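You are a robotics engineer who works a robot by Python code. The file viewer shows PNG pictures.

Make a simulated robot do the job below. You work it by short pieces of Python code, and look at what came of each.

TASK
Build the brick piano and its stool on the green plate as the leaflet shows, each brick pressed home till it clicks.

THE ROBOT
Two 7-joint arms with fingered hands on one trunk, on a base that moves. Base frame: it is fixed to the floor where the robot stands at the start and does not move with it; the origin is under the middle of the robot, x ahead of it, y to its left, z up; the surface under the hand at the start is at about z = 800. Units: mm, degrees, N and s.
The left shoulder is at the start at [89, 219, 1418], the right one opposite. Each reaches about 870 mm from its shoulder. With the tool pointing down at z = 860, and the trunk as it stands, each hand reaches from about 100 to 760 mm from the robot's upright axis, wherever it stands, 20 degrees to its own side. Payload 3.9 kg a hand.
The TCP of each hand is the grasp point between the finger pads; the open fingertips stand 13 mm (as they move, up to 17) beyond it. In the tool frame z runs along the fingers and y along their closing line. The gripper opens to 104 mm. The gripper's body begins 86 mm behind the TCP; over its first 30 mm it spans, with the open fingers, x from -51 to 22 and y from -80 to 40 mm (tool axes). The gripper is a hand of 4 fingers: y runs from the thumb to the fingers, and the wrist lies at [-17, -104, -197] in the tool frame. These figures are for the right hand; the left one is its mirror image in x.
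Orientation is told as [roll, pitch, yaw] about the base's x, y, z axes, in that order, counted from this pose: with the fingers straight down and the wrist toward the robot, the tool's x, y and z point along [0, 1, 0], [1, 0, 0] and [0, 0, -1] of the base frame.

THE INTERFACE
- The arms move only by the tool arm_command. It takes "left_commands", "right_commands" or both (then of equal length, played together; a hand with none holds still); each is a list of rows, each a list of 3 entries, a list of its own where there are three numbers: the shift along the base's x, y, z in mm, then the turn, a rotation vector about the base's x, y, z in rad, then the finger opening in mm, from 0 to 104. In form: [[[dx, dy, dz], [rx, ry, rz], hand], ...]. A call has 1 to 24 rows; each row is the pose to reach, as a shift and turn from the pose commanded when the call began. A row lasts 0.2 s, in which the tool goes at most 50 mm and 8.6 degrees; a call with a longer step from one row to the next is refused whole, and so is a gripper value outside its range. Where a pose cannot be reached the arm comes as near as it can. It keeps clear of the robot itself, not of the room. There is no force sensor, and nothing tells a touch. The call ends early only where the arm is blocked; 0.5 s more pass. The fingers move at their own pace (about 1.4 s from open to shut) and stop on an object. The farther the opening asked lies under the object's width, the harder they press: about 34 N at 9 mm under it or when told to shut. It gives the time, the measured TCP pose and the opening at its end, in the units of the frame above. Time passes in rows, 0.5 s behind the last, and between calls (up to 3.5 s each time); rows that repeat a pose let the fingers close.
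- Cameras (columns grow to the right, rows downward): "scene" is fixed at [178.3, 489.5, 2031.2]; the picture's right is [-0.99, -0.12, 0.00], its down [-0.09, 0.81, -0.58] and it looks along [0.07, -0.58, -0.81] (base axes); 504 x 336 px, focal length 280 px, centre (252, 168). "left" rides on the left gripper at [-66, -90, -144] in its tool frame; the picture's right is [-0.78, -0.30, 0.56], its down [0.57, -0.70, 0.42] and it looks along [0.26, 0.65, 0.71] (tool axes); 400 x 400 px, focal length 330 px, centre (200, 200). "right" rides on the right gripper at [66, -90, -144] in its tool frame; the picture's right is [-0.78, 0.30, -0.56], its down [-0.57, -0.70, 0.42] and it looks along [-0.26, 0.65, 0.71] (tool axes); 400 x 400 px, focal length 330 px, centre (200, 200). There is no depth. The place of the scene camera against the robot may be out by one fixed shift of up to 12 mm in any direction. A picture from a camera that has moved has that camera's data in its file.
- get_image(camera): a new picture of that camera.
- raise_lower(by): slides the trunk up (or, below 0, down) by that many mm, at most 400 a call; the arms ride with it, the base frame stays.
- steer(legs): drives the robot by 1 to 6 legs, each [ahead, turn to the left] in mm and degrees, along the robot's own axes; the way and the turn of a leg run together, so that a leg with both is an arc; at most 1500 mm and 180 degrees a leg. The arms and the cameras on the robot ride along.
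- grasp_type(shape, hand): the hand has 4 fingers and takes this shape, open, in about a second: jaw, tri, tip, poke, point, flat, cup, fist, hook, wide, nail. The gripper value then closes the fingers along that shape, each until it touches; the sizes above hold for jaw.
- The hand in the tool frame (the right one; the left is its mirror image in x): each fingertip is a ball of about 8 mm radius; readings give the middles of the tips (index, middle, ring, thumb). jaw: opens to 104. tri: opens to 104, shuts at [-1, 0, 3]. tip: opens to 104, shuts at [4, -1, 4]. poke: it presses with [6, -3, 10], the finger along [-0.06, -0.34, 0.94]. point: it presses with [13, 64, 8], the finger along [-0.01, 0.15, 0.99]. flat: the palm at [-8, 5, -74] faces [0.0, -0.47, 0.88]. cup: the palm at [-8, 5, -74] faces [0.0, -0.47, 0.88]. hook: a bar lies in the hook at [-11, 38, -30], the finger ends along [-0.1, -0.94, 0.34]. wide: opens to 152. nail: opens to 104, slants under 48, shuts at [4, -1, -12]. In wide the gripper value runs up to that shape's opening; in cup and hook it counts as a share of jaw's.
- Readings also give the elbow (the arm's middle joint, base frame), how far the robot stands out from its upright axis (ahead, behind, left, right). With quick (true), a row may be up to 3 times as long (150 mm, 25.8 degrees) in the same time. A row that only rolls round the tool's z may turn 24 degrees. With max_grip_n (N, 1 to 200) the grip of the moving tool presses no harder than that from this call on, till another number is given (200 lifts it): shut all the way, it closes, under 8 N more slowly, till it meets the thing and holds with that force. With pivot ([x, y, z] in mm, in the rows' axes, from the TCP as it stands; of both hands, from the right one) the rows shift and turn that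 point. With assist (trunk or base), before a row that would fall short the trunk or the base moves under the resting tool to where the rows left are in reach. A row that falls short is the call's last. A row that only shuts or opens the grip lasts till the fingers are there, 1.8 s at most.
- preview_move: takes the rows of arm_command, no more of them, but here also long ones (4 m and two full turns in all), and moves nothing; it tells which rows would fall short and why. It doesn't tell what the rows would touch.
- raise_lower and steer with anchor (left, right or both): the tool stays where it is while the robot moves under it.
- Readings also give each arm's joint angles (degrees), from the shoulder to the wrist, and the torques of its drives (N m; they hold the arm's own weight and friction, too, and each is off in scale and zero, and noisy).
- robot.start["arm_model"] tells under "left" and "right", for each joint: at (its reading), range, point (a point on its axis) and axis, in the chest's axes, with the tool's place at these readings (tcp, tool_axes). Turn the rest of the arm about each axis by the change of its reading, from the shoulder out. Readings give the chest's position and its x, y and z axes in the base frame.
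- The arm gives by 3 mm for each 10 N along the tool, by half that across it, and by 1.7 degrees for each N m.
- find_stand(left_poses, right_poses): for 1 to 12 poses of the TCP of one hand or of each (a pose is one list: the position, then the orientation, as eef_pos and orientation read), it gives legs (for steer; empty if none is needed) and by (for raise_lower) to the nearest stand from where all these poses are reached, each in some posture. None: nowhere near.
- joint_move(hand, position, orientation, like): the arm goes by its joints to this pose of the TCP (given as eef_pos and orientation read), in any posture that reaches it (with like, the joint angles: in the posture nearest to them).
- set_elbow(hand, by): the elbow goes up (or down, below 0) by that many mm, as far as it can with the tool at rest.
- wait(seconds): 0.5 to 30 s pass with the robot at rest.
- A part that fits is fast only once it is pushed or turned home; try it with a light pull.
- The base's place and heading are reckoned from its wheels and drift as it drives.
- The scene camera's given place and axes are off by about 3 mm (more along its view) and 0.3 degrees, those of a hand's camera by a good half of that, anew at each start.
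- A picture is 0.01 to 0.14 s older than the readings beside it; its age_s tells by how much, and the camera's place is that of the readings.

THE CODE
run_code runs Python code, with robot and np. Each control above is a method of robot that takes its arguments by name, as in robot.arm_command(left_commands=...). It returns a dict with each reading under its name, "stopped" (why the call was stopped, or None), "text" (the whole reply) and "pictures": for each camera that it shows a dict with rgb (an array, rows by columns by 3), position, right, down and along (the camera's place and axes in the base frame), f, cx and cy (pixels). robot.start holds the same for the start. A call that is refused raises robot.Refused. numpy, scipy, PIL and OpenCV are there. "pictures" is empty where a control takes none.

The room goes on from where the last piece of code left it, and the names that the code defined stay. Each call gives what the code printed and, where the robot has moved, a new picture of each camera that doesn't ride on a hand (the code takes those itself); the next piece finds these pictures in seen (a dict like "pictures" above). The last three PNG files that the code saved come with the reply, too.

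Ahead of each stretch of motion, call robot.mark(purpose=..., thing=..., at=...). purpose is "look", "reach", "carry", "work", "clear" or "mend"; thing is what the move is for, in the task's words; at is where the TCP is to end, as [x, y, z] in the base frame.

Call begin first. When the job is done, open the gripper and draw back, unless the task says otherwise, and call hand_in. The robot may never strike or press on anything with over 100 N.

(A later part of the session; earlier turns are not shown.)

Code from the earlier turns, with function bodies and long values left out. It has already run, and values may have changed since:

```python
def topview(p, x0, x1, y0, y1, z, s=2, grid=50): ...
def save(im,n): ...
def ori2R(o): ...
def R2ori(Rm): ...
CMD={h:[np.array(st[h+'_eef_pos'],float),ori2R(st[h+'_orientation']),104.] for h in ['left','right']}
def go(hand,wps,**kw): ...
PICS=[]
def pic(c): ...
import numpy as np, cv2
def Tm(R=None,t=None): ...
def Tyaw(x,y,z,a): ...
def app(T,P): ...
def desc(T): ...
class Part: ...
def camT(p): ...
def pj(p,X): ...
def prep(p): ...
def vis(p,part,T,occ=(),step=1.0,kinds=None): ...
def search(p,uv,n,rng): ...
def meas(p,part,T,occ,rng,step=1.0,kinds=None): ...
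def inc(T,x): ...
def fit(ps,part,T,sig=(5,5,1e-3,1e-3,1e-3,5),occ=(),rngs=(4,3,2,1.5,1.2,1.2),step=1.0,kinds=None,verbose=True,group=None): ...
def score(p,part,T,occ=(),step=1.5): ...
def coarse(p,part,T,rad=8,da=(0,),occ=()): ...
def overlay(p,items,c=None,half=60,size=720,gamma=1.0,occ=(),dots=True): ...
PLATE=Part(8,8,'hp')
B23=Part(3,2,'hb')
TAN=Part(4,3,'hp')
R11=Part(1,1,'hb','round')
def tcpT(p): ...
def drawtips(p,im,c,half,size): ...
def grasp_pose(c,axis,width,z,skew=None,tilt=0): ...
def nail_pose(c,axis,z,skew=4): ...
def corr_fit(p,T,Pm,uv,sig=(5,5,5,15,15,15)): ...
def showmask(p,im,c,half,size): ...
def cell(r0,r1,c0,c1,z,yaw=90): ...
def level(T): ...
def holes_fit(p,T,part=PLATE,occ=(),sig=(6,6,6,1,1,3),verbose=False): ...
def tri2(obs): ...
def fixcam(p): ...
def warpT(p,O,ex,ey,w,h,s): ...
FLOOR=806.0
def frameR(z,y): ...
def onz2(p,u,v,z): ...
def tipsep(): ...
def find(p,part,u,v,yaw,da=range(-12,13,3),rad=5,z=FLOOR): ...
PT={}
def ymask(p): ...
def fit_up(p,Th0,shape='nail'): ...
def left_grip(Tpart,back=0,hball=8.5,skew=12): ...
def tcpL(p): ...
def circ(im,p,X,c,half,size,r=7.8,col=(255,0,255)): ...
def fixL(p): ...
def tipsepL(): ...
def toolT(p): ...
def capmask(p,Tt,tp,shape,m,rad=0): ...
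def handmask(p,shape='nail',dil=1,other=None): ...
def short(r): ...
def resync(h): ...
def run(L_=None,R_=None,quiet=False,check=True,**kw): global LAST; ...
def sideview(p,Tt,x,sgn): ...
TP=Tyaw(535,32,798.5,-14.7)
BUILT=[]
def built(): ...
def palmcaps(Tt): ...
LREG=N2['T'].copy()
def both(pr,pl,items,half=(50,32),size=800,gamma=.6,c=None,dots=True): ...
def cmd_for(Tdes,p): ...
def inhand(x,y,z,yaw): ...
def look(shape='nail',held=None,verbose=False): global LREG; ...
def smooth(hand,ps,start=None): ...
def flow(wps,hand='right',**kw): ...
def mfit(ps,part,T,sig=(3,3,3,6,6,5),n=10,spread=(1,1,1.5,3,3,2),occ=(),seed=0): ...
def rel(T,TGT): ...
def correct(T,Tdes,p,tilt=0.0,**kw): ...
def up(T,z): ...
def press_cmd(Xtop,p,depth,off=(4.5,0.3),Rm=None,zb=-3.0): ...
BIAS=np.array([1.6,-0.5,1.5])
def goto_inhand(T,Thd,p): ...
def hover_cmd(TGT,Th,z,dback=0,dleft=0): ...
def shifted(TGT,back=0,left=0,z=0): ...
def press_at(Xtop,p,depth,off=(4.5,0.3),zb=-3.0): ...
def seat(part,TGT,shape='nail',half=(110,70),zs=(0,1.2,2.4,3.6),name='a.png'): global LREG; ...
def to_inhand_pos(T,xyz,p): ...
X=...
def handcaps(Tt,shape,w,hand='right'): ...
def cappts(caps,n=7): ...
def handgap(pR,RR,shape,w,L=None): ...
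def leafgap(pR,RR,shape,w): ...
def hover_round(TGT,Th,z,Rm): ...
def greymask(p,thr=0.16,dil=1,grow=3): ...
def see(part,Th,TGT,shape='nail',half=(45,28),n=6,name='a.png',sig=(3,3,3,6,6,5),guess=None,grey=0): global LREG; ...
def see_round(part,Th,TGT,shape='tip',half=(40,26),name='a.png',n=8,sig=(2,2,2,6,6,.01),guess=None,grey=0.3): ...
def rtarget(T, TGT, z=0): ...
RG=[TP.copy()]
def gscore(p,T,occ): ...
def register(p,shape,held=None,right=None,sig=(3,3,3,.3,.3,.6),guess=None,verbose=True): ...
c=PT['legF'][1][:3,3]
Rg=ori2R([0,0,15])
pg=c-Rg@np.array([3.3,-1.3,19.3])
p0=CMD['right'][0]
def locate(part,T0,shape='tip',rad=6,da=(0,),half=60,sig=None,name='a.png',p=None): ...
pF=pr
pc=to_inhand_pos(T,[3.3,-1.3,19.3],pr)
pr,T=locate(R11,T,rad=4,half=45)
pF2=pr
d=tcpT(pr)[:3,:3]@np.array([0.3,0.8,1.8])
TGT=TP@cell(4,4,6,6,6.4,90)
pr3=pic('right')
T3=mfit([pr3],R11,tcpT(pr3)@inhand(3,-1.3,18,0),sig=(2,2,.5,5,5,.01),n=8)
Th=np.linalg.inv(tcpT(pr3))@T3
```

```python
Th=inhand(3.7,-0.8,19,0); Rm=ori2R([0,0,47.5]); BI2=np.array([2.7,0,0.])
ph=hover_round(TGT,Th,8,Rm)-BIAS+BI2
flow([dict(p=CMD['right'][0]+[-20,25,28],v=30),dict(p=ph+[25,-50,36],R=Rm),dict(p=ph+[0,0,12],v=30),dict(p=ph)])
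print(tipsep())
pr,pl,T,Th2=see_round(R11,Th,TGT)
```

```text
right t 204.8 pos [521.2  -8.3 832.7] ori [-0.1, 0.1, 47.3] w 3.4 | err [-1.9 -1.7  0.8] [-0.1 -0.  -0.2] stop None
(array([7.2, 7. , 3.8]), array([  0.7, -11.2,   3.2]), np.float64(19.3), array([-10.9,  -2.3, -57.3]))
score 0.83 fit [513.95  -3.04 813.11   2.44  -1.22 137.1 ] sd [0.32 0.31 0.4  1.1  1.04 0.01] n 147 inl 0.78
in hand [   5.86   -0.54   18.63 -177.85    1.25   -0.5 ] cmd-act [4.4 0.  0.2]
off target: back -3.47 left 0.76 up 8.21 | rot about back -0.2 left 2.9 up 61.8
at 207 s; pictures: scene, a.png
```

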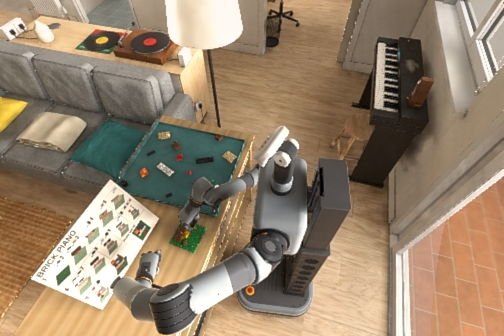

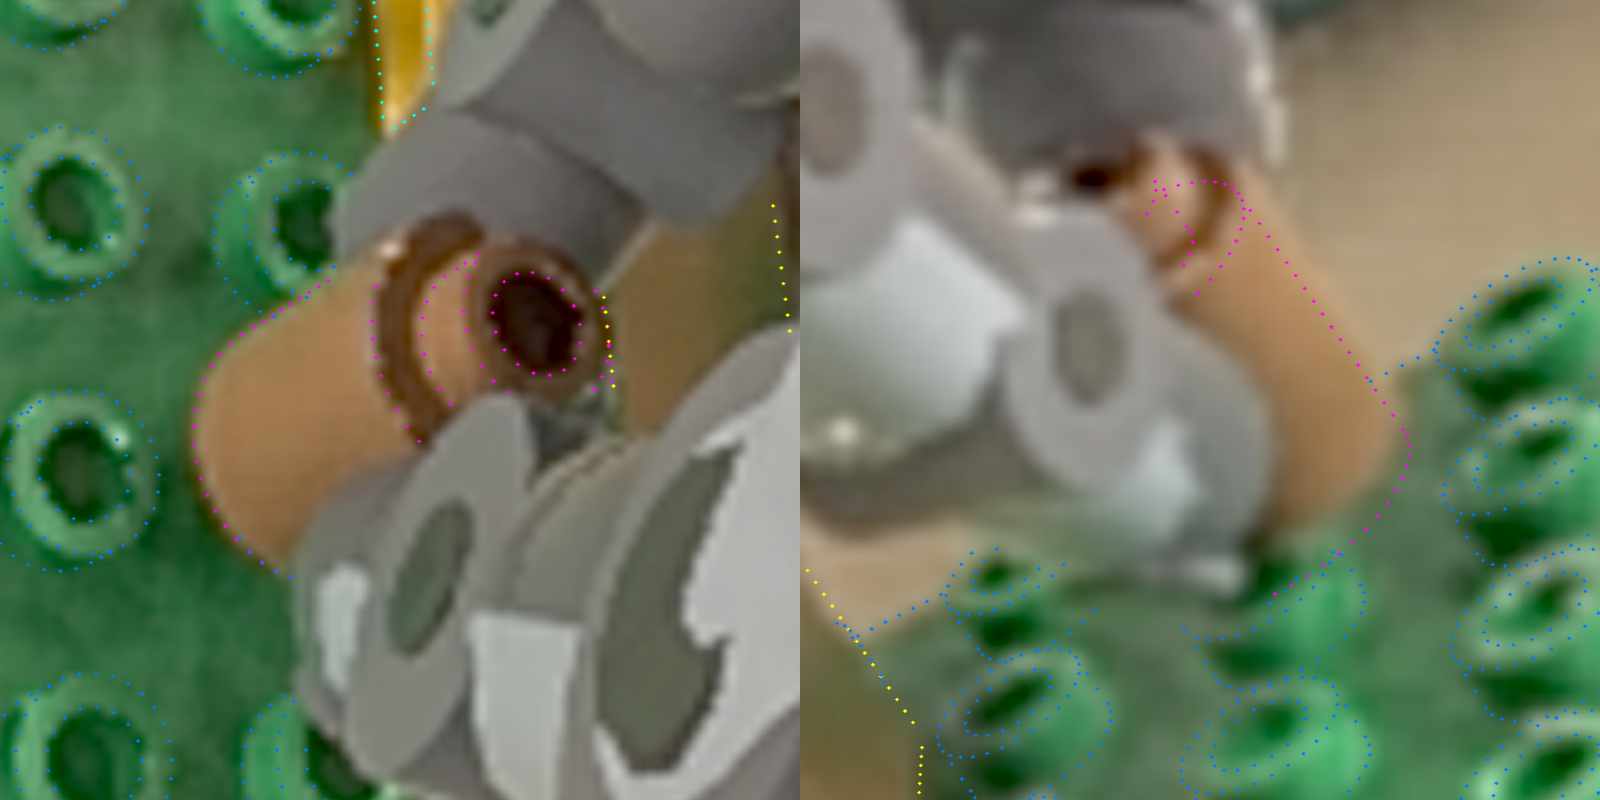

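```python
def mfit(ps,part,T,sig=(3,3,3,6,6,5),n=10,spread=(1,1,1.5,3,3,2),occ=(),seed=0):
    rg=np.random.default_rng(seed); res=[]
    def one(T0,rngs=(3,2,1.5)):
        T1=fit(ps,part,T0,sig=sig,rngs=rngs,occ=occ,step=1.3,verbose=False)
        res.append((sum(score(p,part,T1,occ,1.0)*(1 if p['cam']=='right' else .9) for p in ps),T1))
    sp=np.minimum(spread,np.array(sig))
    for i in range(max(1,n-2)): one(T if i==0 else inc(T,rg.normal(size=6)*sp))
    if len(ps)>1:
        b=max(res,key=lambda x:x[0])[1]; ray=b[:3,3]-camT(ps[0])[:3,3]; ray/=np.linalg.norm(ray)
        for d in (-3.6,-2.4,-1.2,1.2,2.4,3.6): one(Tm(None,ray*d)@b,(1.5,1.2))
    best=max(res,key=lambda x:x[0])
    print('score %.2f'%best[0],end=' '); return fit(ps,part,best[1],sig=sig,rngs=(1.5,1.2,1.2),occ=occ)
T=mfit([pr,pl],R11,tcpT(pr)@inhand(3.7,-0.8,18.5,0),sig=(2,2,2,6,6,.01),n=6,occ=built()); Th2=np.linalg.inv(tcpT(pr))@T; print(desc(Th2)); rel(T,TGT)
save(both(pr,pl,[(R11,T)]+built()+[(PLATE,TP)],half=(40,26)),'a.png')
```

```text
score 0.95 fit [512.93  -3.31 815.19   1.1   -1.05 136.6 ] sd [0.35 0.3  0.42 1.17 1.01 0.01] n 131 inl 0.90
[   6.42   -1.44   16.55 -179.18    1.09    0.  ]
off target: back -4.39 left 0.25 up 10.29 | rot about back 0.4 left 1.6 up 61.3
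at 207 s; pictures: a.png
```

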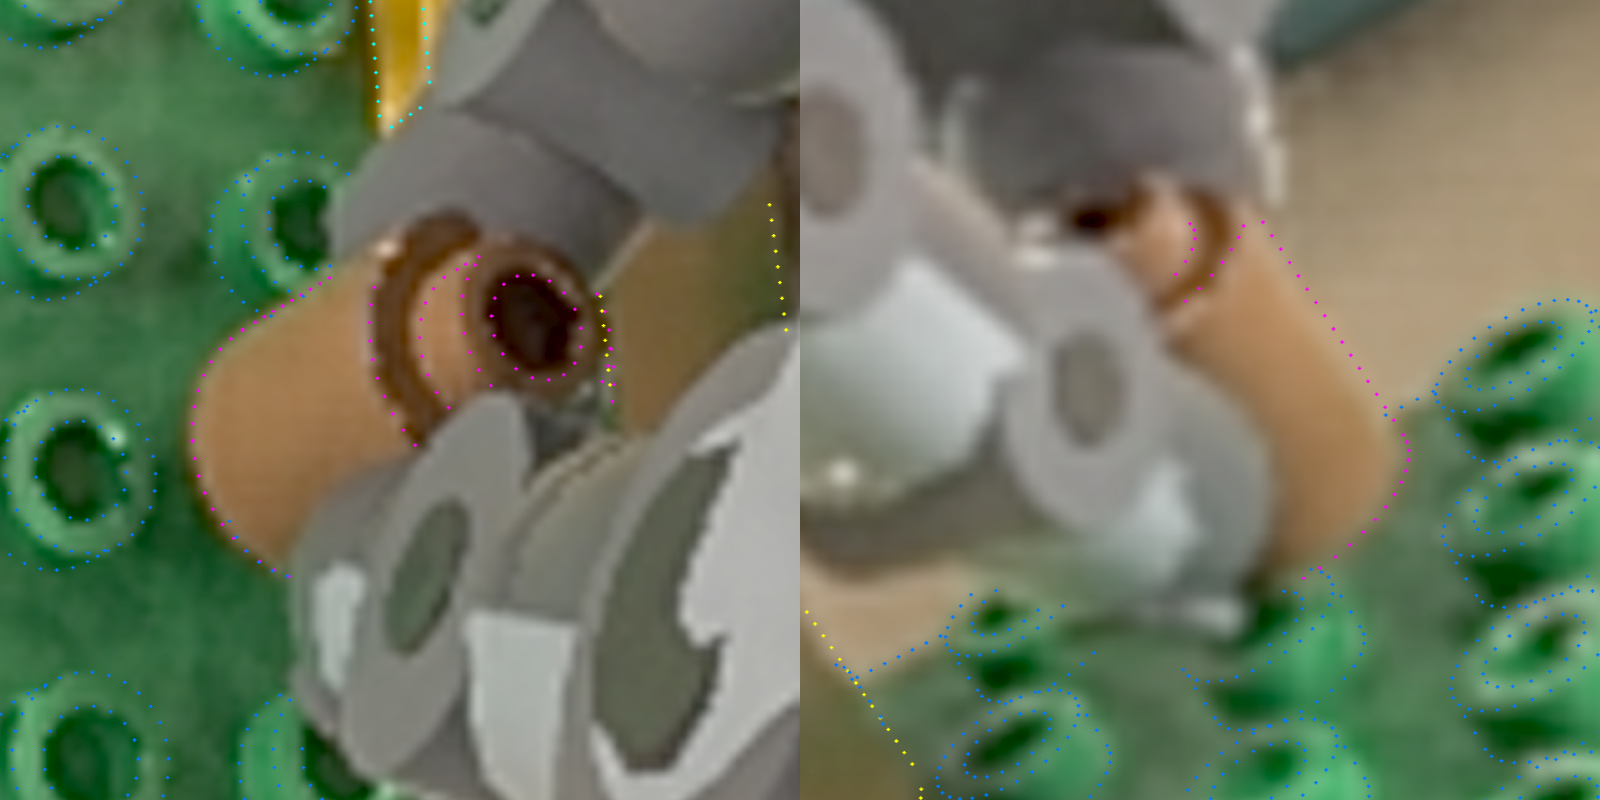

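```python
go('right',[correct(T,rtarget(T,TGT,5.2),pr,tilt=0.0,v=4)])
print(tipsep())
pr,pl,T,Th2=see_round(R11,Th2,TGT,n=5)
```

```text
right t 209.9 pos [525.6  -8.3 825.7] ori [-0.2, 0.2, 47.3] w 3.3 | err [-1.7 -0.4 -1.1] [-0.3 -0.  -0.2] stop None
(array([7.2, 7. , 3.8]), array([  0.3, -11.5,   3.4]), np.float64(19.7), array([-10.9,  -2.3, -57.3]))
score 1.08 fit [517.54  -4.81 809.37   0.88  -1.22 136.68] sd [0.35 0.3  0.45 1.12 1.04 0.01] n 131 inl 0.77
in hand [   6.05   -2.05   15.75 -179.32    1.19   -0.02] cmd-act [ 3.9 -0.5  1.7]
off target: back 0.45 left -0.03 up 4.47 | rot about back 0.6 left 1.4 up 61.4
at 212 s; pictures: scene, a.png
```

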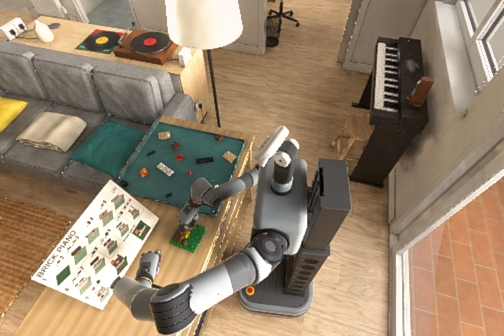

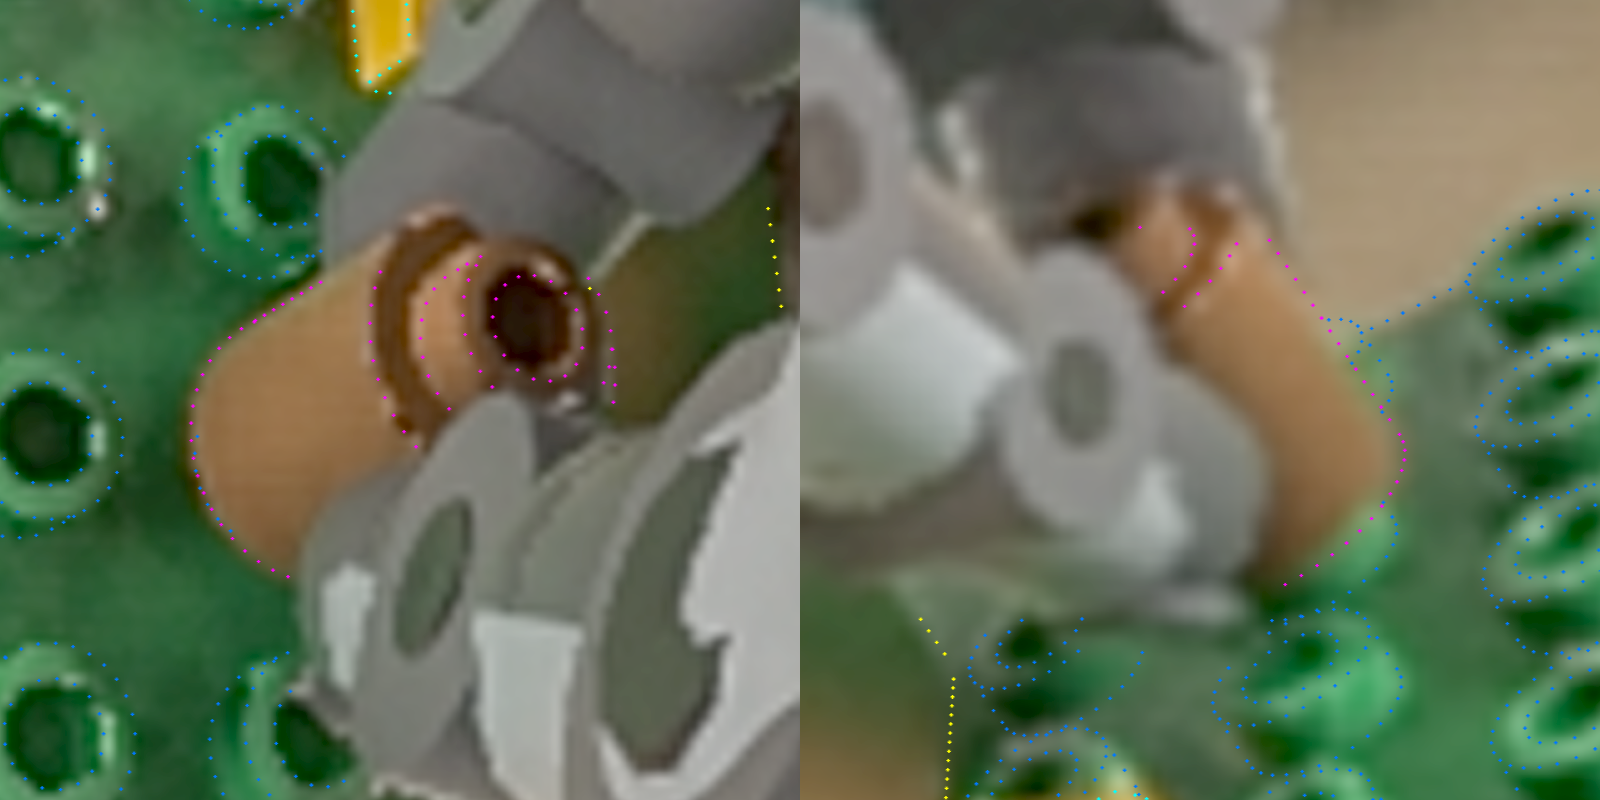

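```python
wp=correct(T,rtarget(T,TGT,3.5),pr,tilt=0.0)
robot.mark(purpose='work',thing='brown round 1x1 leg',at=list(wp['p']+[0,0,-4.5]))
go('right',[wp,dict(p=wp['p']+[0,0,-4.5],v=2.3)])
pr,pl,T,Th2=see_round(R11,Th2,TGT,n=5)
```

```text
right t 213.2 pos [526.5  -7.7 823.5] ori [-0.1, -0.1, 47.3] w 4.2 | err [-0.3  0.1  2.2] [ 0.  -0.1 -0.2] stop None
score 1.07 fit [516.92  -4.66 808.09   3.57  -1.55 136.31] sd [0.33 0.29 0.51 1.11 1.16 0.01] n 130 inl 0.73
in hand [   6.34   -2.91   14.71 -176.52    1.6     0.06] cmd-act [ 3.3 -0.9 -1.5]
off target: back -0.18 left -0.05 up 3.19 | rot about back -0.5 left 4.0 up 61.0
at 215 s; pictures: scene, a.png
```

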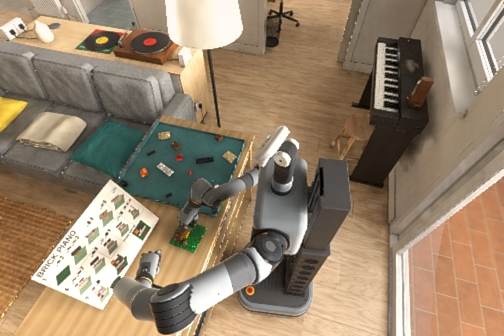

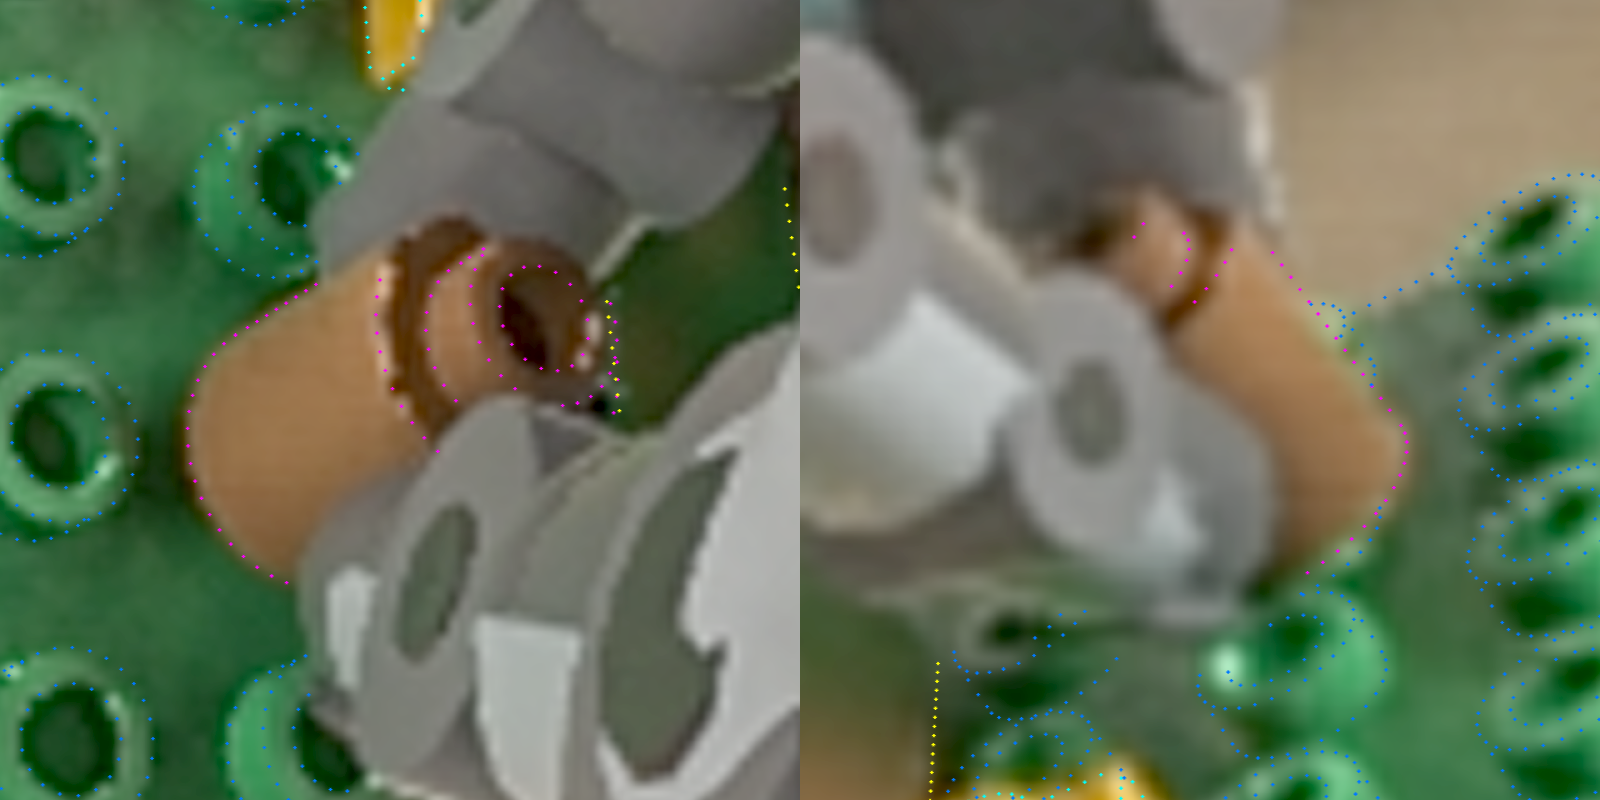

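```python
p0=CMD['right'][0].copy()+TP[:3,:3]@[-0.9,0,0]
Xtop=app(TGT,[0,0,23.3]); pc=press_at(Xtop,pr,0,off=(5.3,0.5),zb=12.5)
robot.mark(purpose='clear',thing='brown round 1x1 leg',at=list(p0+[0,0,28]))
go('right',[dict(p=p0),dict(w=29),dict(p=p0+[0,0,14]),dict(p=[pc[0],pc[1],p0[2]+29])])
robot.mark(purpose='work',thing='brown round 1x1 leg',at=list(pc))
go('right',[dict(w=0)])
pr,pl,T=seat(R11,rtarget(T,TGT),shape='tip',half=(50,32))
print(tipsep(),app(tcpT(pr),[5.3,.5,12.5]),Xtop)
```

```text
right t 217.9 pos [523.  -10.2 849.8] ori [0.1, 0.1, 47.3] w 30.7 | err [-0.9 -0.7 -0.5] [-0.   0.1 -0.2] stop None
right t 219.9 pos [523.  -10.2 849.7] ori [0.0, 0.1, 47.3] w 0.1 | err [-0.9 -0.7 -0.6] [-0.1  0.1 -0.2] stop None
score 0.45 tool [ 515.35   -6.59  854.52 -178.8     1.21  135.92] cmd-act [ 8.6 -3.  -4.2]
off target: back -0.05 left 0.10 up 2.10 | rot about back -0.4 left -0.6 up 0.0
(array([7.6, 3.2, 5. ]), array([ 0.4, -8. ,  3.4]), np.float64(13.4), array([-11.9,  -3.5, -45.8])) [511.89349948  -2.91284356 841.90558706] [517.11154019  -4.66064655 828.2       ]
at 220 s; pictures: scene, a.png
```

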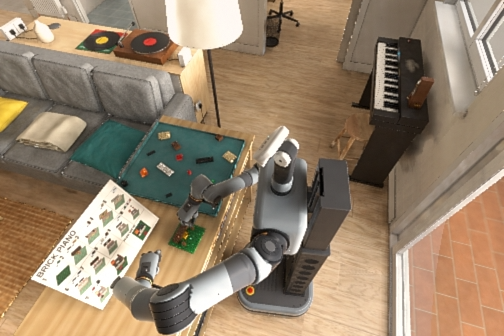

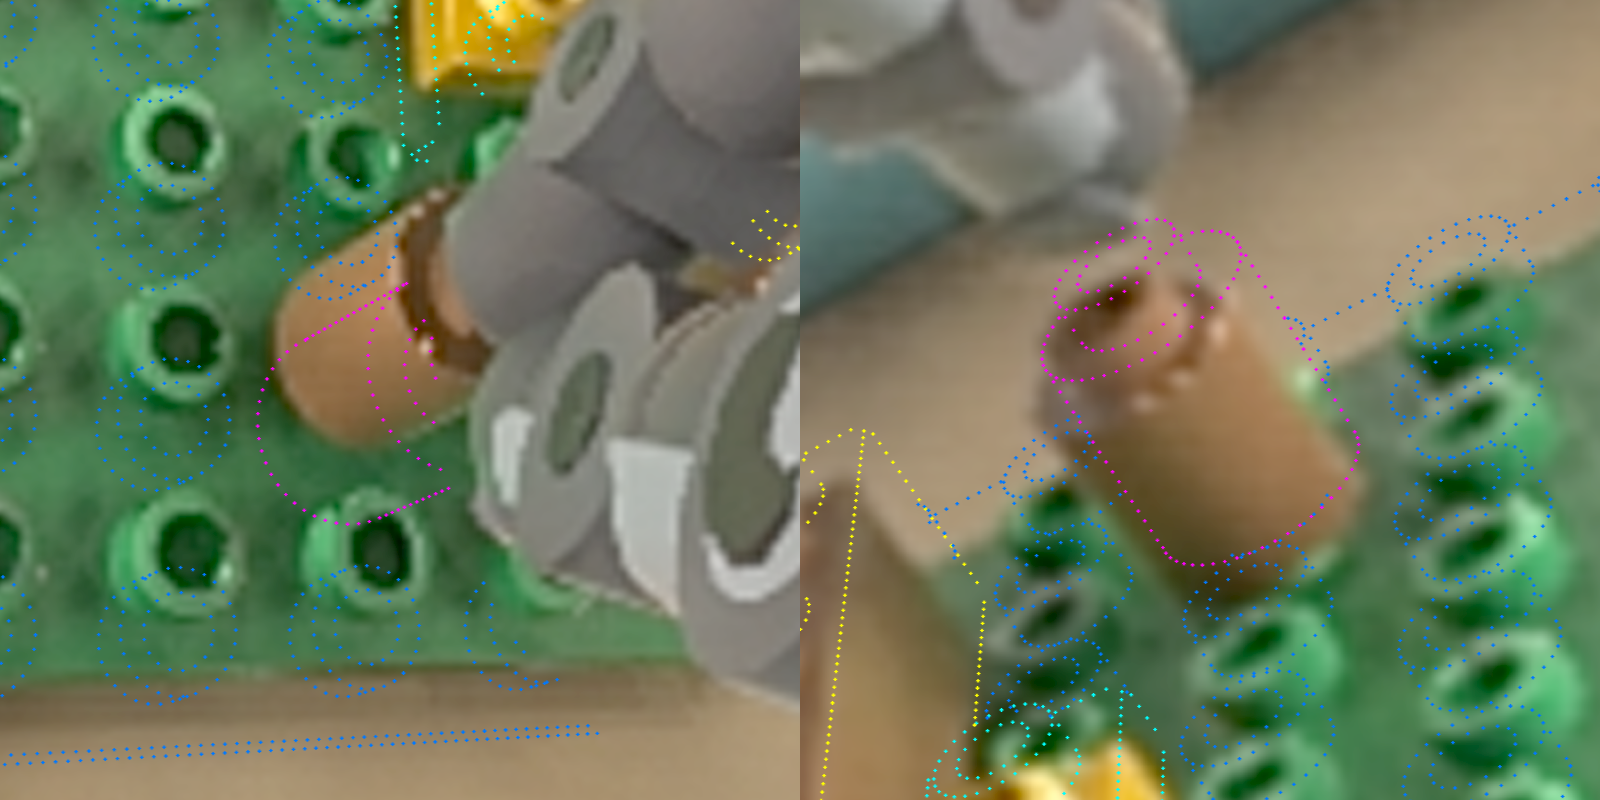

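```python
RG.pop()
lp=[q for q in PICS if q['cam']=='left' and 'T' in q]
print([(q['id'],desc(q['T'])) for q in lp[-3:]])
LGOOD=lp[-1]['T'].copy() if lp[-1]['id']<PICS[-1]['id']-1 else lp[-2]['T'].copy()
def replate(pr,pl,Lgood,rad=10,da=range(-4,5,1)):
    global TP,LREG
    pl['T']=Lgood.copy(); pr.pop('T',None); fixcam(pr); pr['T']=TP@np.linalg.inv(RG[-1])@pr['T']
    T=coarse(pr,PLATE,TP,rad,da); print(desc(T))
    T=fit([pr,pl],None,T,sig=(3,3,.01,.01,.01,2),rngs=(3,2,1.5,1.2),step=1.5,group=[(PLATE,np.eye(4))]+BUILT)
    Tl=fit([pl],None,T,sig=(3,3,.01,.01,.01,2),rngs=(2,1.5,1.2),step=1.5,group=[(PLATE,np.eye(4))]+BUILT)
    return Tl
Tn=replate(pr,pl,LGOOD,rad=8)
save(both(pr,pl,[(PLATE,Tn)]+[(a,Tn@b) for a,b in BUILT],half=(150,130)),'a.png')
```

```text
[(128, array([ 513.3 ,  297.15,  979.78, -124.84,   41.03, -173.85])), (130, array([ 513.16,  297.09,  979.92, -124.88,   40.99, -173.81])), (132, array([ 514.16,  297.03,  979.8 , -124.85,   40.97, -174.17]))]
[538.2  36.6 798.5   0.    0.  -14.7]
fit [538.16  36.3  798.5   -0.    -0.   -14.56] sd [0.04 0.04 0.01 0.01 0.01 0.05] n 4845 inl 0.69
fit [538.52  36.27 798.5   -0.    -0.   -14.61] sd [0.06 0.09 0.01 0.01 0.01 0.09] n 2581 inl 0.69
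at 220 s; pictures: a.png
```

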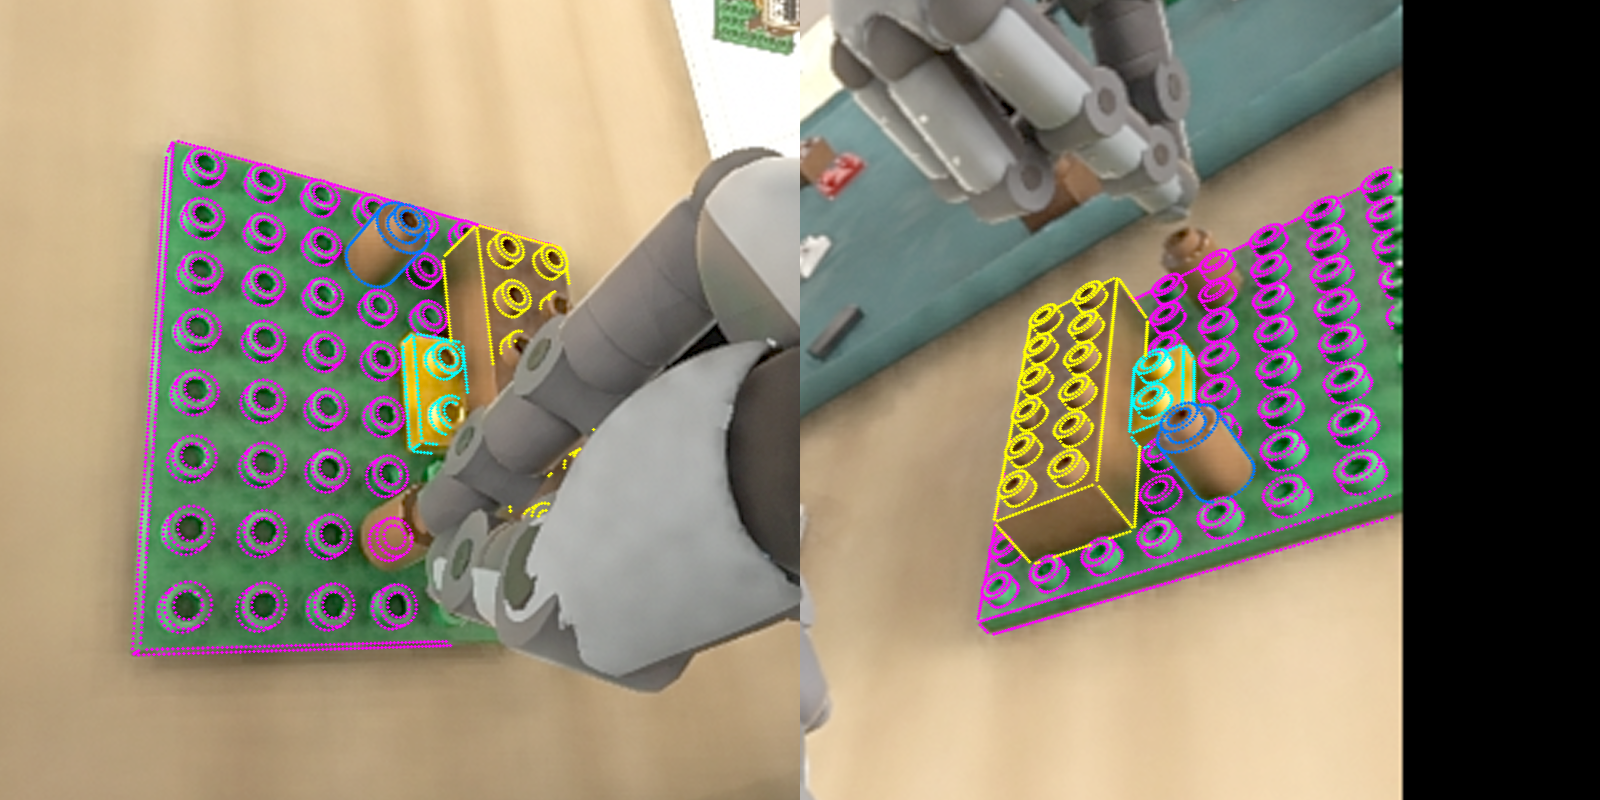

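```python
def setTP(Tn,Lgood):
    global TP,LREG
    RG.append(RG[-1]@np.linalg.inv(TP)@Tn); TP=Tn.copy(); LREG=Lgood.copy()
setTP(Tyaw(538.3,36.3,798.5,-14.6),LGOOD)
TGT=TP@cell(4,4,6,6,6.4,90); Xtop=app(TGT,[0,0,23.3])
pr,pl,T=seat(R11,TGT,shape='tip',half=(50,32))
print(tipsep(),app(tcpT(pr),[5.3,.5,12.5]),Xtop)
```

```text
score 1.31 tool [ 519.1    -8.41  848.65 -179.75    0.03  136.33] cmd-act [ 4.8 -1.1  1.7]
off target: back 0.06 left -0.02 up 2.50 | rot about back -0.8 left 1.3 up -0.0
(array([7.6, 3.2, 5. ]), array([ 0.4, -8. ,  3.4]), np.float64(13.4), array([-11.9,  -3.5, -45.8])) [515.58257423  -4.43651584 836.14693783] [520.47555231  -0.39181195 828.2       ]
at 222 s; pictures: a.png
```

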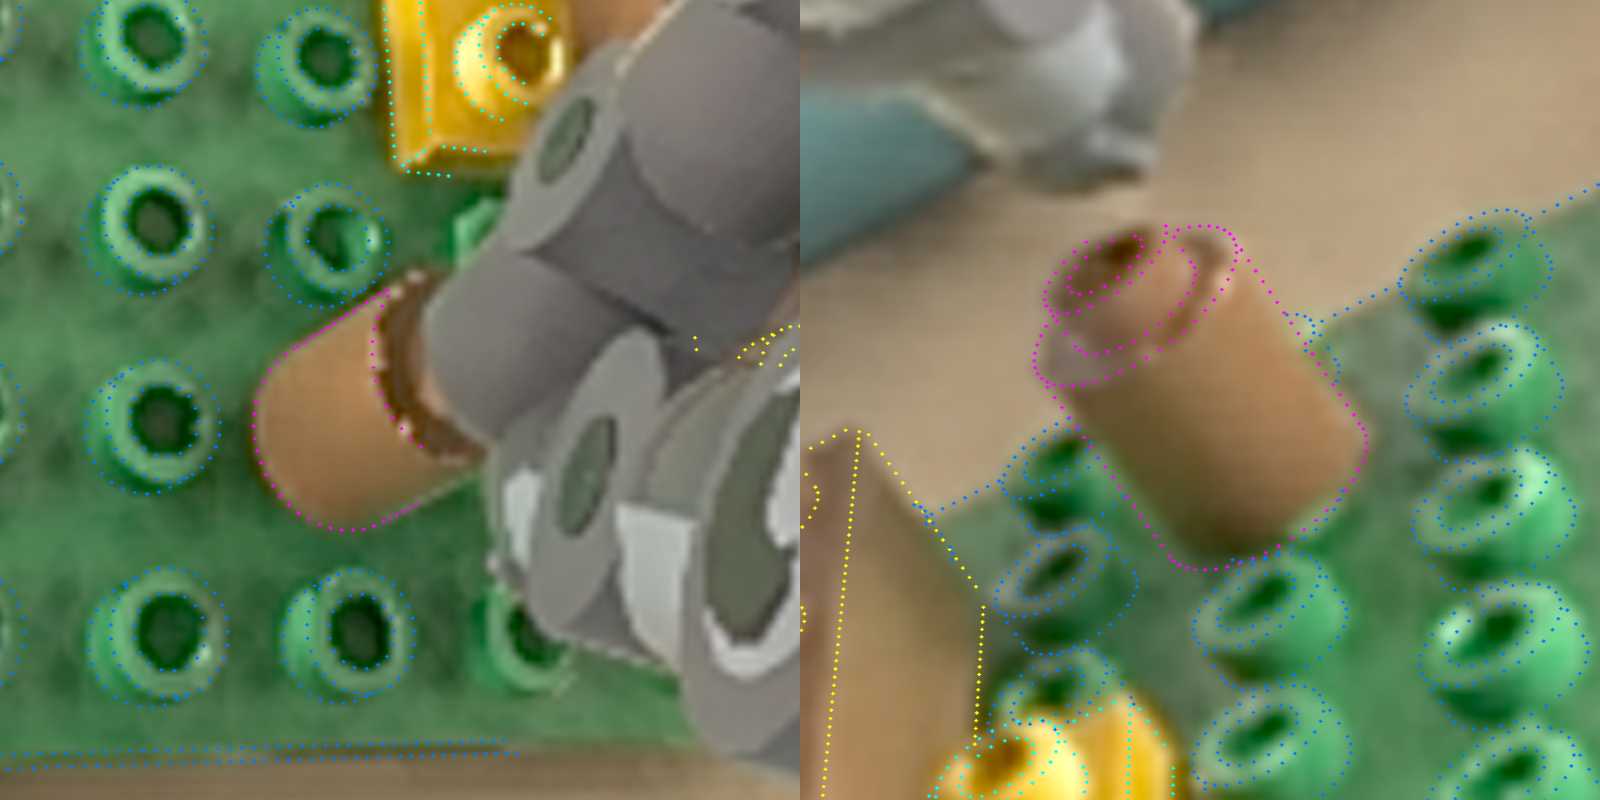

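```python
pc=press_at(Xtop,pr,9,off=(5.3,0.5),zb=12.5); print(pc)
robot.mark(purpose='work',thing='brown round 1x1 leg',at=list(pc))
go('right',[dict(p=pc+[0,0,15]),dict(p=pc+[0,0,12]),dict(p=pc,v=4)])
pr,pl,T=seat(R11,TGT,shape='tip',half=(50,32))
print(tipsep())
```

```text
[528.80889775  -5.49171626 833.39893148]
right t 223.6 pos [528.   -3.9 842.7] ori [0.0, -0.7, 47.3] w 0.1 | err [-0.8  1.6  9.3] [ 0.5 -0.5 -0.2] stop None
score 1.32 tool [524.87  -3.5  840.51 179.54   0.08 136.32] cmd-act [ 3.9 -2.  -7.1]
off target: back -0.08 left -0.11 up 0.28 | rot about back -0.0 left 0.7 up -0.0
(array([ 7.4, -0.3,  2.7]), array([-2.1, -6.6,  1.7]), np.float64(11.4), array([-11. ,  -1.4, -57.2]))
at 224 s; pictures: scene, a.png
```

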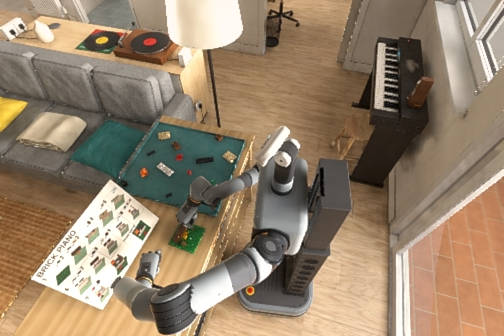

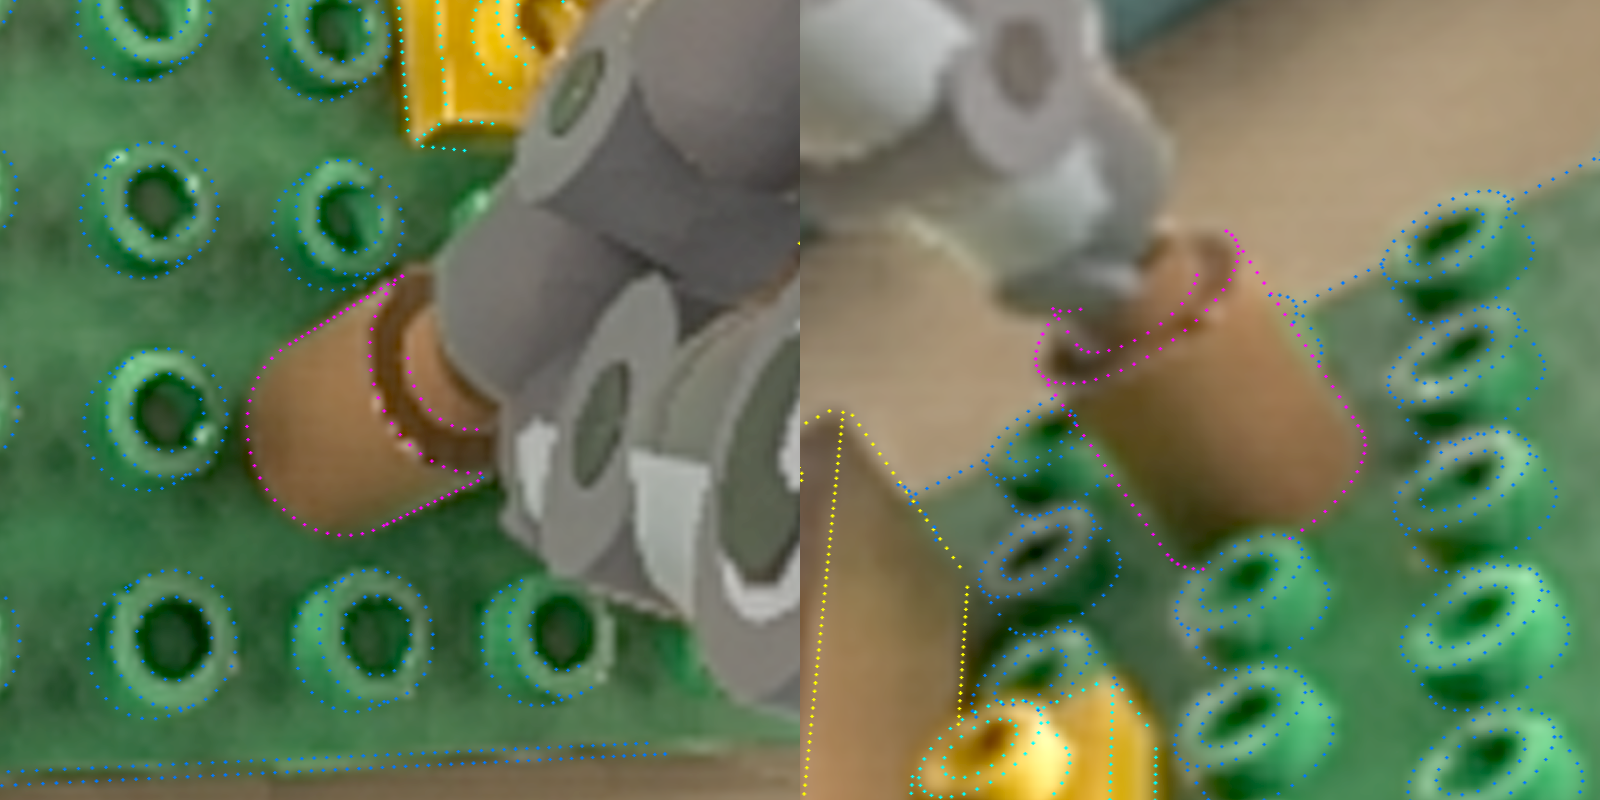

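```python
BUILT.append((R11,cell(4,4,6,6,6.4,90)))
seen_=set()
for q in PICS:
    if q['cam']!='scene' and 'tips' in q:
        k=(q['cam'],tuple(q['tips'][0]),tuple(q['tips'][3]))
        if k in seen_: continue
        seen_.add(k)
        if q['cam']=='right' and q['id']<105: print(q['id'],q['cam'],round(q['cmd'][2],1),q['tips'][0],q['tips'][3],round(np.linalg.norm(q['tips'][0]-q['tips'][3]),1))
for p_ in (pF,pF2):
    p_.pop('T',None); fixcam(p_); handmask(p_,'tip',2)
X=onz2(pF2,(1425-800)/2,720/2,FLOOR+8); print(X)
save(np.hstack([topview(pF,700,950,-640,-400,FLOOR+7,3),topview(pF2,700,950,-640,-400,FLOOR+7,3)]),'a.png')
```

```text
Traceback (most recent call last):
  File "code118", line 8, in <module>
    if q['cam']=='right' and q['id']<105: print(q['id'],q['cam'],round(q['cmd'][2],1),q['tips'][0],q['tips'][3],round(np.linalg.norm(q['tips'][0]-q['tips'][3]),1))
                                                                 ~~~~~^^^^^^^^^^^^^^^
TypeError: type numpy.ndarray doesn't define __round__ method
at 224 s; pictures: none, as the robot has not moved
```

```python
seen_=set()
for q in PICS:
    if q['cam']!='scene' and 'tips' in q:
        k=(q['cam'],tuple(q['tips'][0]),tuple(q['tips'][3]))
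        if k in seen_: continue
        seen_.add(k)
        if q['id']<105: print(q['id'],q['cam'],float(q['cmd'][2]) if 'cmd' in q else None,q['tips'][0],q['tips'][3],round(np.linalg.norm(q['tips'][0]-q['tips'][3]),1))
for p_ in (pF,pF2):
    p_.pop('T',None); fixcam(p_); handmask(p_,'tip',2)
X=onz2(pF2,(1425-800)/2,720/2,FLOOR+8); print(X)
save(np.hstack([topview(pF,700,950,-640,-400,FLOOR+7,3),topview(pF2,700,950,-640,-400,FLOOR+7,3)]),'a.png')
```

```text
0 left 8.0 [-8.1 12.2  3.7] [  0.1 -13.3   3.1] 26.8
4 right 46.0 [  9.7  29.5 -11.7] [  1.2 -31.4 -13. ] 61.5
7 right 40.0 [ 9.4 27.3  3.1] [  0.2 -29.3   3.7] 57.3
10 right 0.0 [ 9.1 19.6  3.7] [  1.  -22.6   3. ] 43.0
11 right 0.0 [7.1 3.1 4. ] [  0.2 -10.5   4.2] 15.3
12 right 27.0 [  8.4  20.  -12.3] [  1.1 -22.2 -12.6] 42.8
15 right 0.0 [  8.1  13.3 -11.5] [  0.2 -16.8 -14. ] 31.2
16 right 0.0 [  7.7   9.  -11.1] [  0.5 -14.9 -13. ] 25.0
18 right 0.0 [  7.2   2.1 -12.7] [ -1.1  -6.1 -13.7] 11.7
21 right 44.0 [ 10.2  27.9 -11.5] [  0.2 -31.2 -13.3] 60.0
22 right 44.0 [ 8.9 27.2  3.5] [  0.3 -29.9   2.2] 57.8
23 right 0.0 [ 8.5 13.6  4.9] [ -1.2 -21.6   3.8] 36.5
27 right 0.0 [ 8.3 14.8  4.5] [ -1.2 -20.8   3.5] 36.9
29 right 0.0 [7.5 3.  4.3] [-0.8 -6.3  3.3] 12.5
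30 left 36.0 [-9.1 25.5  4.2] [ -0.9 -26.8   2.7] 53.0
32 right 44.0 [ 9.1 29.9  4.2] [ -0.4 -30.7   3. ] 61.4
33 right 42.0 [ 9.8 28.   4. ] [ -0.4 -29.9   3.9] 58.8
34 right 27.0 [ 9.4 20.5  3.7] [  0.5 -22.    3.4] 43.4
35 right 27.0 [ 7.5 18.6  4.6] [  0.3 -18.8   1.8] 38.2
36 right 27.0 [ 8.9 20.3  3.4] [ -0.4 -23.    3.2] 44.3
37 right 42.0 [  9.9  28.4 -11.3] [  1.1 -30.3 -13.1] 59.4
38 right 0.0 [  8.9  16.1 -12.3] [  1.  -19.8 -12.9] 36.8
39 right 0.0 [  8.7  16.2 -11.1] [ -0.2 -19.7 -12.5] 37.0
42 right 0.0 [  9.4  16.3 -12. ] [ -0.2 -19.7 -12.5] 37.3
43 left 32.0 [ -9.3  23.  -11. ] [  0.6 -24.7 -14.1] 48.8
45 left 28.0 [ -8.7  21.1 -12.3] [  1.2 -23.1 -13.5] 45.3
47 left 0.0 [ -7.7  10.2 -11.5] [ -0.2 -14.8 -12.9] 26.1
48 right 44.0 [  9.9  28.3 -11.7] [  0.2 -30.6 -13.4] 59.7
50 right 10.0 [  9.6  18.5 -12. ] [  0.7 -20.3 -12.7] 39.8
51 left 0.0 [ -6.7   1.9 -12.1] [ -0.1  -8.2 -13.1] 12.1
53 right 27.0 [  9.2  20.1 -11.8] [  0.6 -21.4 -12.8] 42.4
55 right 24.0 [  9.3  18.2 -11.9] [  0.5 -20.7 -13.6] 39.9
57 right 0.0 [  9.   10.1 -12.1] [ -0.6 -15.6 -12.9] 27.4
65 right 22.0 [  8.6  18.8 -12.2] [  0.  -20.  -13.1] 39.8
67 right 2.0 [  7.4   2.7 -12.7] [  0.7  -6.6 -14. ] 11.5
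69 right 2.0 [  6.7   1.8 -14. ] [  0.2  -7.  -14.3] 10.9
71 right 2.0 [  6.5   2.4 -12.6] [ -1.1  -7.5 -13.7] 12.5
73 right 2.0 [  6.5   2.  -13.4] [ -1.8  -7.8 -14.6] 12.9
75 right 2.0 [  7.    1.9 -14.2] [ -1.8  -7.8 -14.6] 13.1
77 right 2.0 [  6.4   2.4 -13. ] [ -0.9  -6.8 -14.1] 11.8
79 right 104.0 [12.1 58.3  3.3] [  0.1 -60.3   1. ] 119.2
81 right 0.0 [10.9 50.3  3.7] [ -2.8 -49.5   1.3] 100.8
82 right 0.0 [10.7 48.8  3.7] [ -2.5 -49.    3. ] 98.7
84 left 0.0 [ -6.8   2.7 -13. ] [  0.9  -5.4 -15. ] 11.4
92 right 0.0 [  7.5   3.9 -11.7] [  1.4  -8.4 -11.4] 13.7
94 right 0.0 [  7.7   0.9 -14. ] [ -1.5  -6.7 -15. ] 12.0
96 right 0.0 [  7.7   0.9 -14. ] [ -0.8  -8.  -15.9] 12.5
100 right 0.0 [  6.9   0.5 -13.3] [ -1.2  -5.6 -13.4] 10.1
102 right 32.0 [ 9.5 22.2  4.2] [  0.1 -27.2   3.4] 50.3
103 right 28.0 [ 8.7 20.4  4.4] [  0.3 -22.4   3. ] 43.6
104 right 0.0 [7.4 6.1 5.2] [-4.  -9.   2.9] 19.1
[ 816.00053097 -551.50935035  814.        ]
at 224 s; pictures: a.png
```

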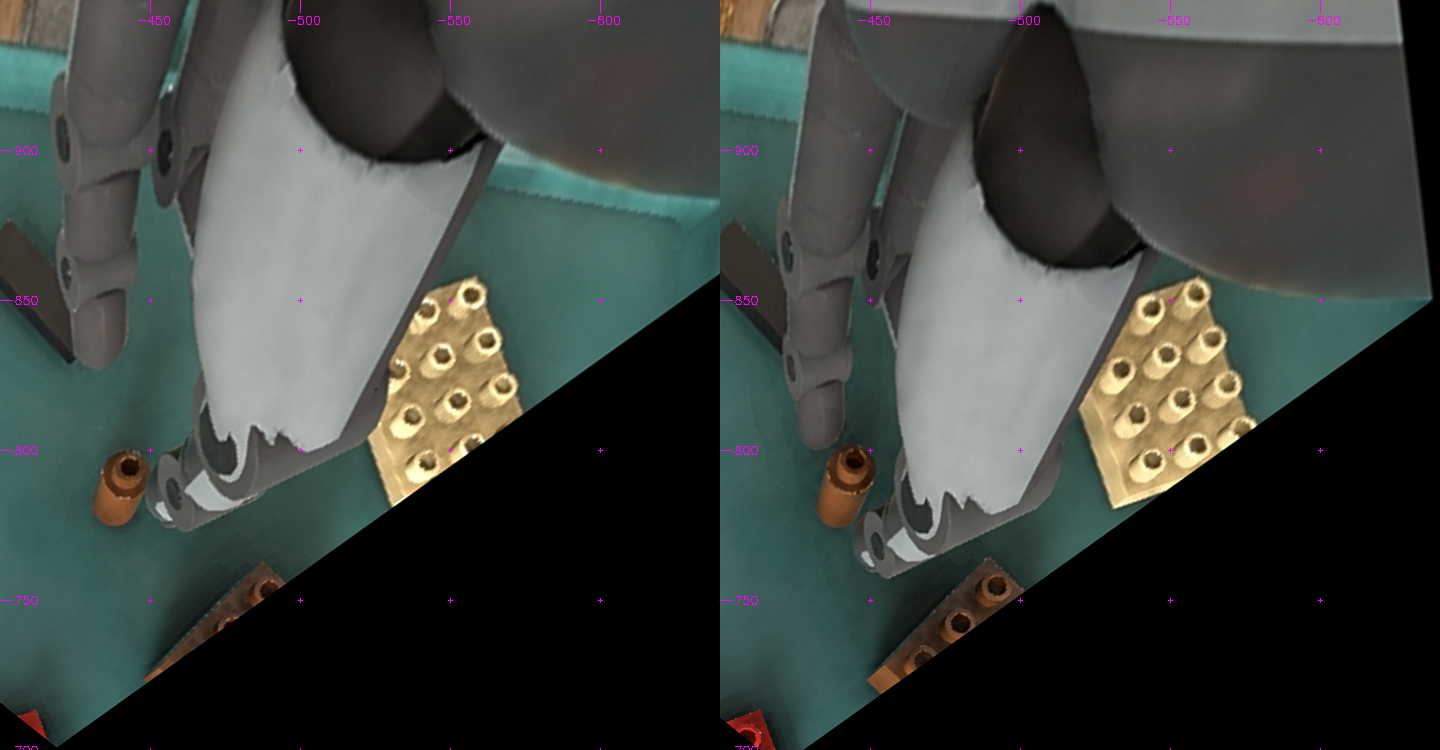

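```python
T=coarse(pF2,TAN,Tyaw(814,-553,FLOOR-1,20),6,range(-6,7,2)); T=fit([pF2],TAN,T,sig=(5,5,2,.01,.01,3)); PT['tanF']=(TAN,T)
T=coarse(pF2,B23,PT['b23F'][1],6,range(-6,7,2)); T=fit([pF2],B23,T,sig=(5,5,1,.01,.01,3))
THT=inhand(5,-1.3,3.4,-8)
def tool_for(Tpart,Th,flip=False):
    Tt=Tpart@(Tyaw(0,0,0,180) if flip else np.eye(4))@np.linalg.inv(Th); return Tt[:3,3],Tt[:3,:3]
for nm in ('tanN','tanF'):
    for fl in (0,1):
        pg,Rg=tool_for(PT[nm][1],THT,fl); o=R2ori(Rg)
        print(nm,fl,pg.round(1),o.round(1),robot.find_stand(right_poses=[list(pg)+list(o)])['text'][:200])
TGT=TP@cell(1,4,1,3,25.6,0)
for fl in (0,1):
    pg,Rg=tool_for(TGT,THT,fl); print(pg.round(1),R2ori(Rg).round(1),handgap(pg,Rg,'nail',40),leafgap(pg,Rg,'nail',40))
cands=[q for q in PICS if q['cam']=='right']
for q in cands:
    if 'T' not in q: fixcam(q)
    u=pj(q,np.array([400,-460,806.]))
    if (u>0).all() and (u<400).all() and (np.array([400,-460,806.])-camT(q)[:3,3])@camT(q)[:3,2]>0: print(q['id'],u.round(),camT(q)[:3,3].round())
```

```text
<string>:139: RuntimeWarning: Mean of empty slice.
numpy/_core/_methods.py:136: RuntimeWarning: invalid value encountered in divide
  ret = um.true_divide(
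Traceback (most recent call last):
  File "code120", line 1, in <module>
    T=coarse(pF2,TAN,Tyaw(814,-553,FLOOR-1,20),6,range(-6,7,2)); T=fit([pF2],TAN,T,sig=(5,5,2,.01,.01,3)); PT['tanF']=(TAN,T)
                                                                   ~~~^^^^^^^^^^^^^^^^^^^^^^^^^^^^^^^^^^^
ValueError: need at least one array to concatenate
at 224 s; pictures: none, as the robot has not moved
```

```python
pF2['mask']=np.zeros((400,400),bool); greymask(dict(pF2),.3)
im=pF2['rgb'].astype(float)+8; ch=(im.max(2)-im.min(2))/im.max(2)
m=np.zeros((400,400),np.uint8); cv2.fillPoly(m,[np.array([[400,200],[400,300],[322,305],[283,328],[262,358],[200,340],[200,200]])],1); pF2['mask']=m>0
T=coarse(pF2,TAN,Tyaw(814,-553,FLOOR-1,20),6,range(-6,7,2)); T=fit([pF2],TAN,T,sig=(5,5,2,.01,.01,3)); PT['tanF']=(TAN,T)
save(overlay(pF2,[(TAN,T)],c=pj(pF2,T[:3,3]),half=60,size=700),'a.png')
THT=inhand(5,-1.3,3.4,-8)
def tool_for(Tpart,Th,flip=False):
    Tt=Tpart@(Tyaw(0,0,0,180) if flip else np.eye(4))@np.linalg.inv(Th); return Tt[:3,3],Tt[:3,:3]
for nm in ('tanN','tanF'):
    for fl in (0,1):
        pg,Rg=tool_for(PT[nm][1],THT,fl); o=R2ori(Rg)
        print(nm,fl,pg.round(1),o.round(1),robot.find_stand(right_poses=[[float(x) for x in list(pg)+list(o)]])['text'][:200])
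TGT=TP@cell(1,4,1,3,25.6,0)
for fl in (0,1):
    pg,Rg=tool_for(TGT,THT,fl); print(pg.round(1),R2ori(Rg).round(1),handgap(pg,Rg,'nail',40),leafgap(pg,Rg,'nail',40))
for q in [q for q in PICS if q['cam']=='right']:
    if 'T' not in q: fixcam(q)
    u=pj(q,np.array([400,-460,806.]))
    if (u>0).all() and (u<400).all() and (np.array([400,-460,806.])-camT(q)[:3,3])@camT(q)[:3,2]>0: print(q['id'],u.round(),camT(q)[:3,3].round())
```

```text
fit [ 809.88 -557.63  804.52    0.      0.     18.83] sd [0.52 0.59 0.64 0.01 0.01 0.29] n 687 inl 0.85
tanN 0 [ 417.  -435.4  809.4] [   0.     0.  -131.9] legs: []
by: 0.0
tanN 1 [ 426.2 -440.1  809.4] [-0.  -0.  48.1] legs: []
by: 0.0
tanF 0 [ 805.2 -559.8  807.9] [ -0.    0.  -79.2] legs: [[0.0, -90.0], [150.0, 0.0], [0.0, 150.0]]
by: -100.0
tanF 1 [ 814.5 -555.4  807.9] [  0.   -0.  100.8] legs: None
by: None
[554.7  56.2 827.5] [   0.     0.  -112.6] (np.float64(1.2), array([ 574.,  137., 1001.]), array([606., 172., 959.])) 132.8
[564.9  54.8 827.5] [ 0.   0.  67.4] (np.float64(44.1), array([574.,  89., 898.]), array([610., 149., 927.])) 122.9
at 226 s; pictures: scene, a.png
```

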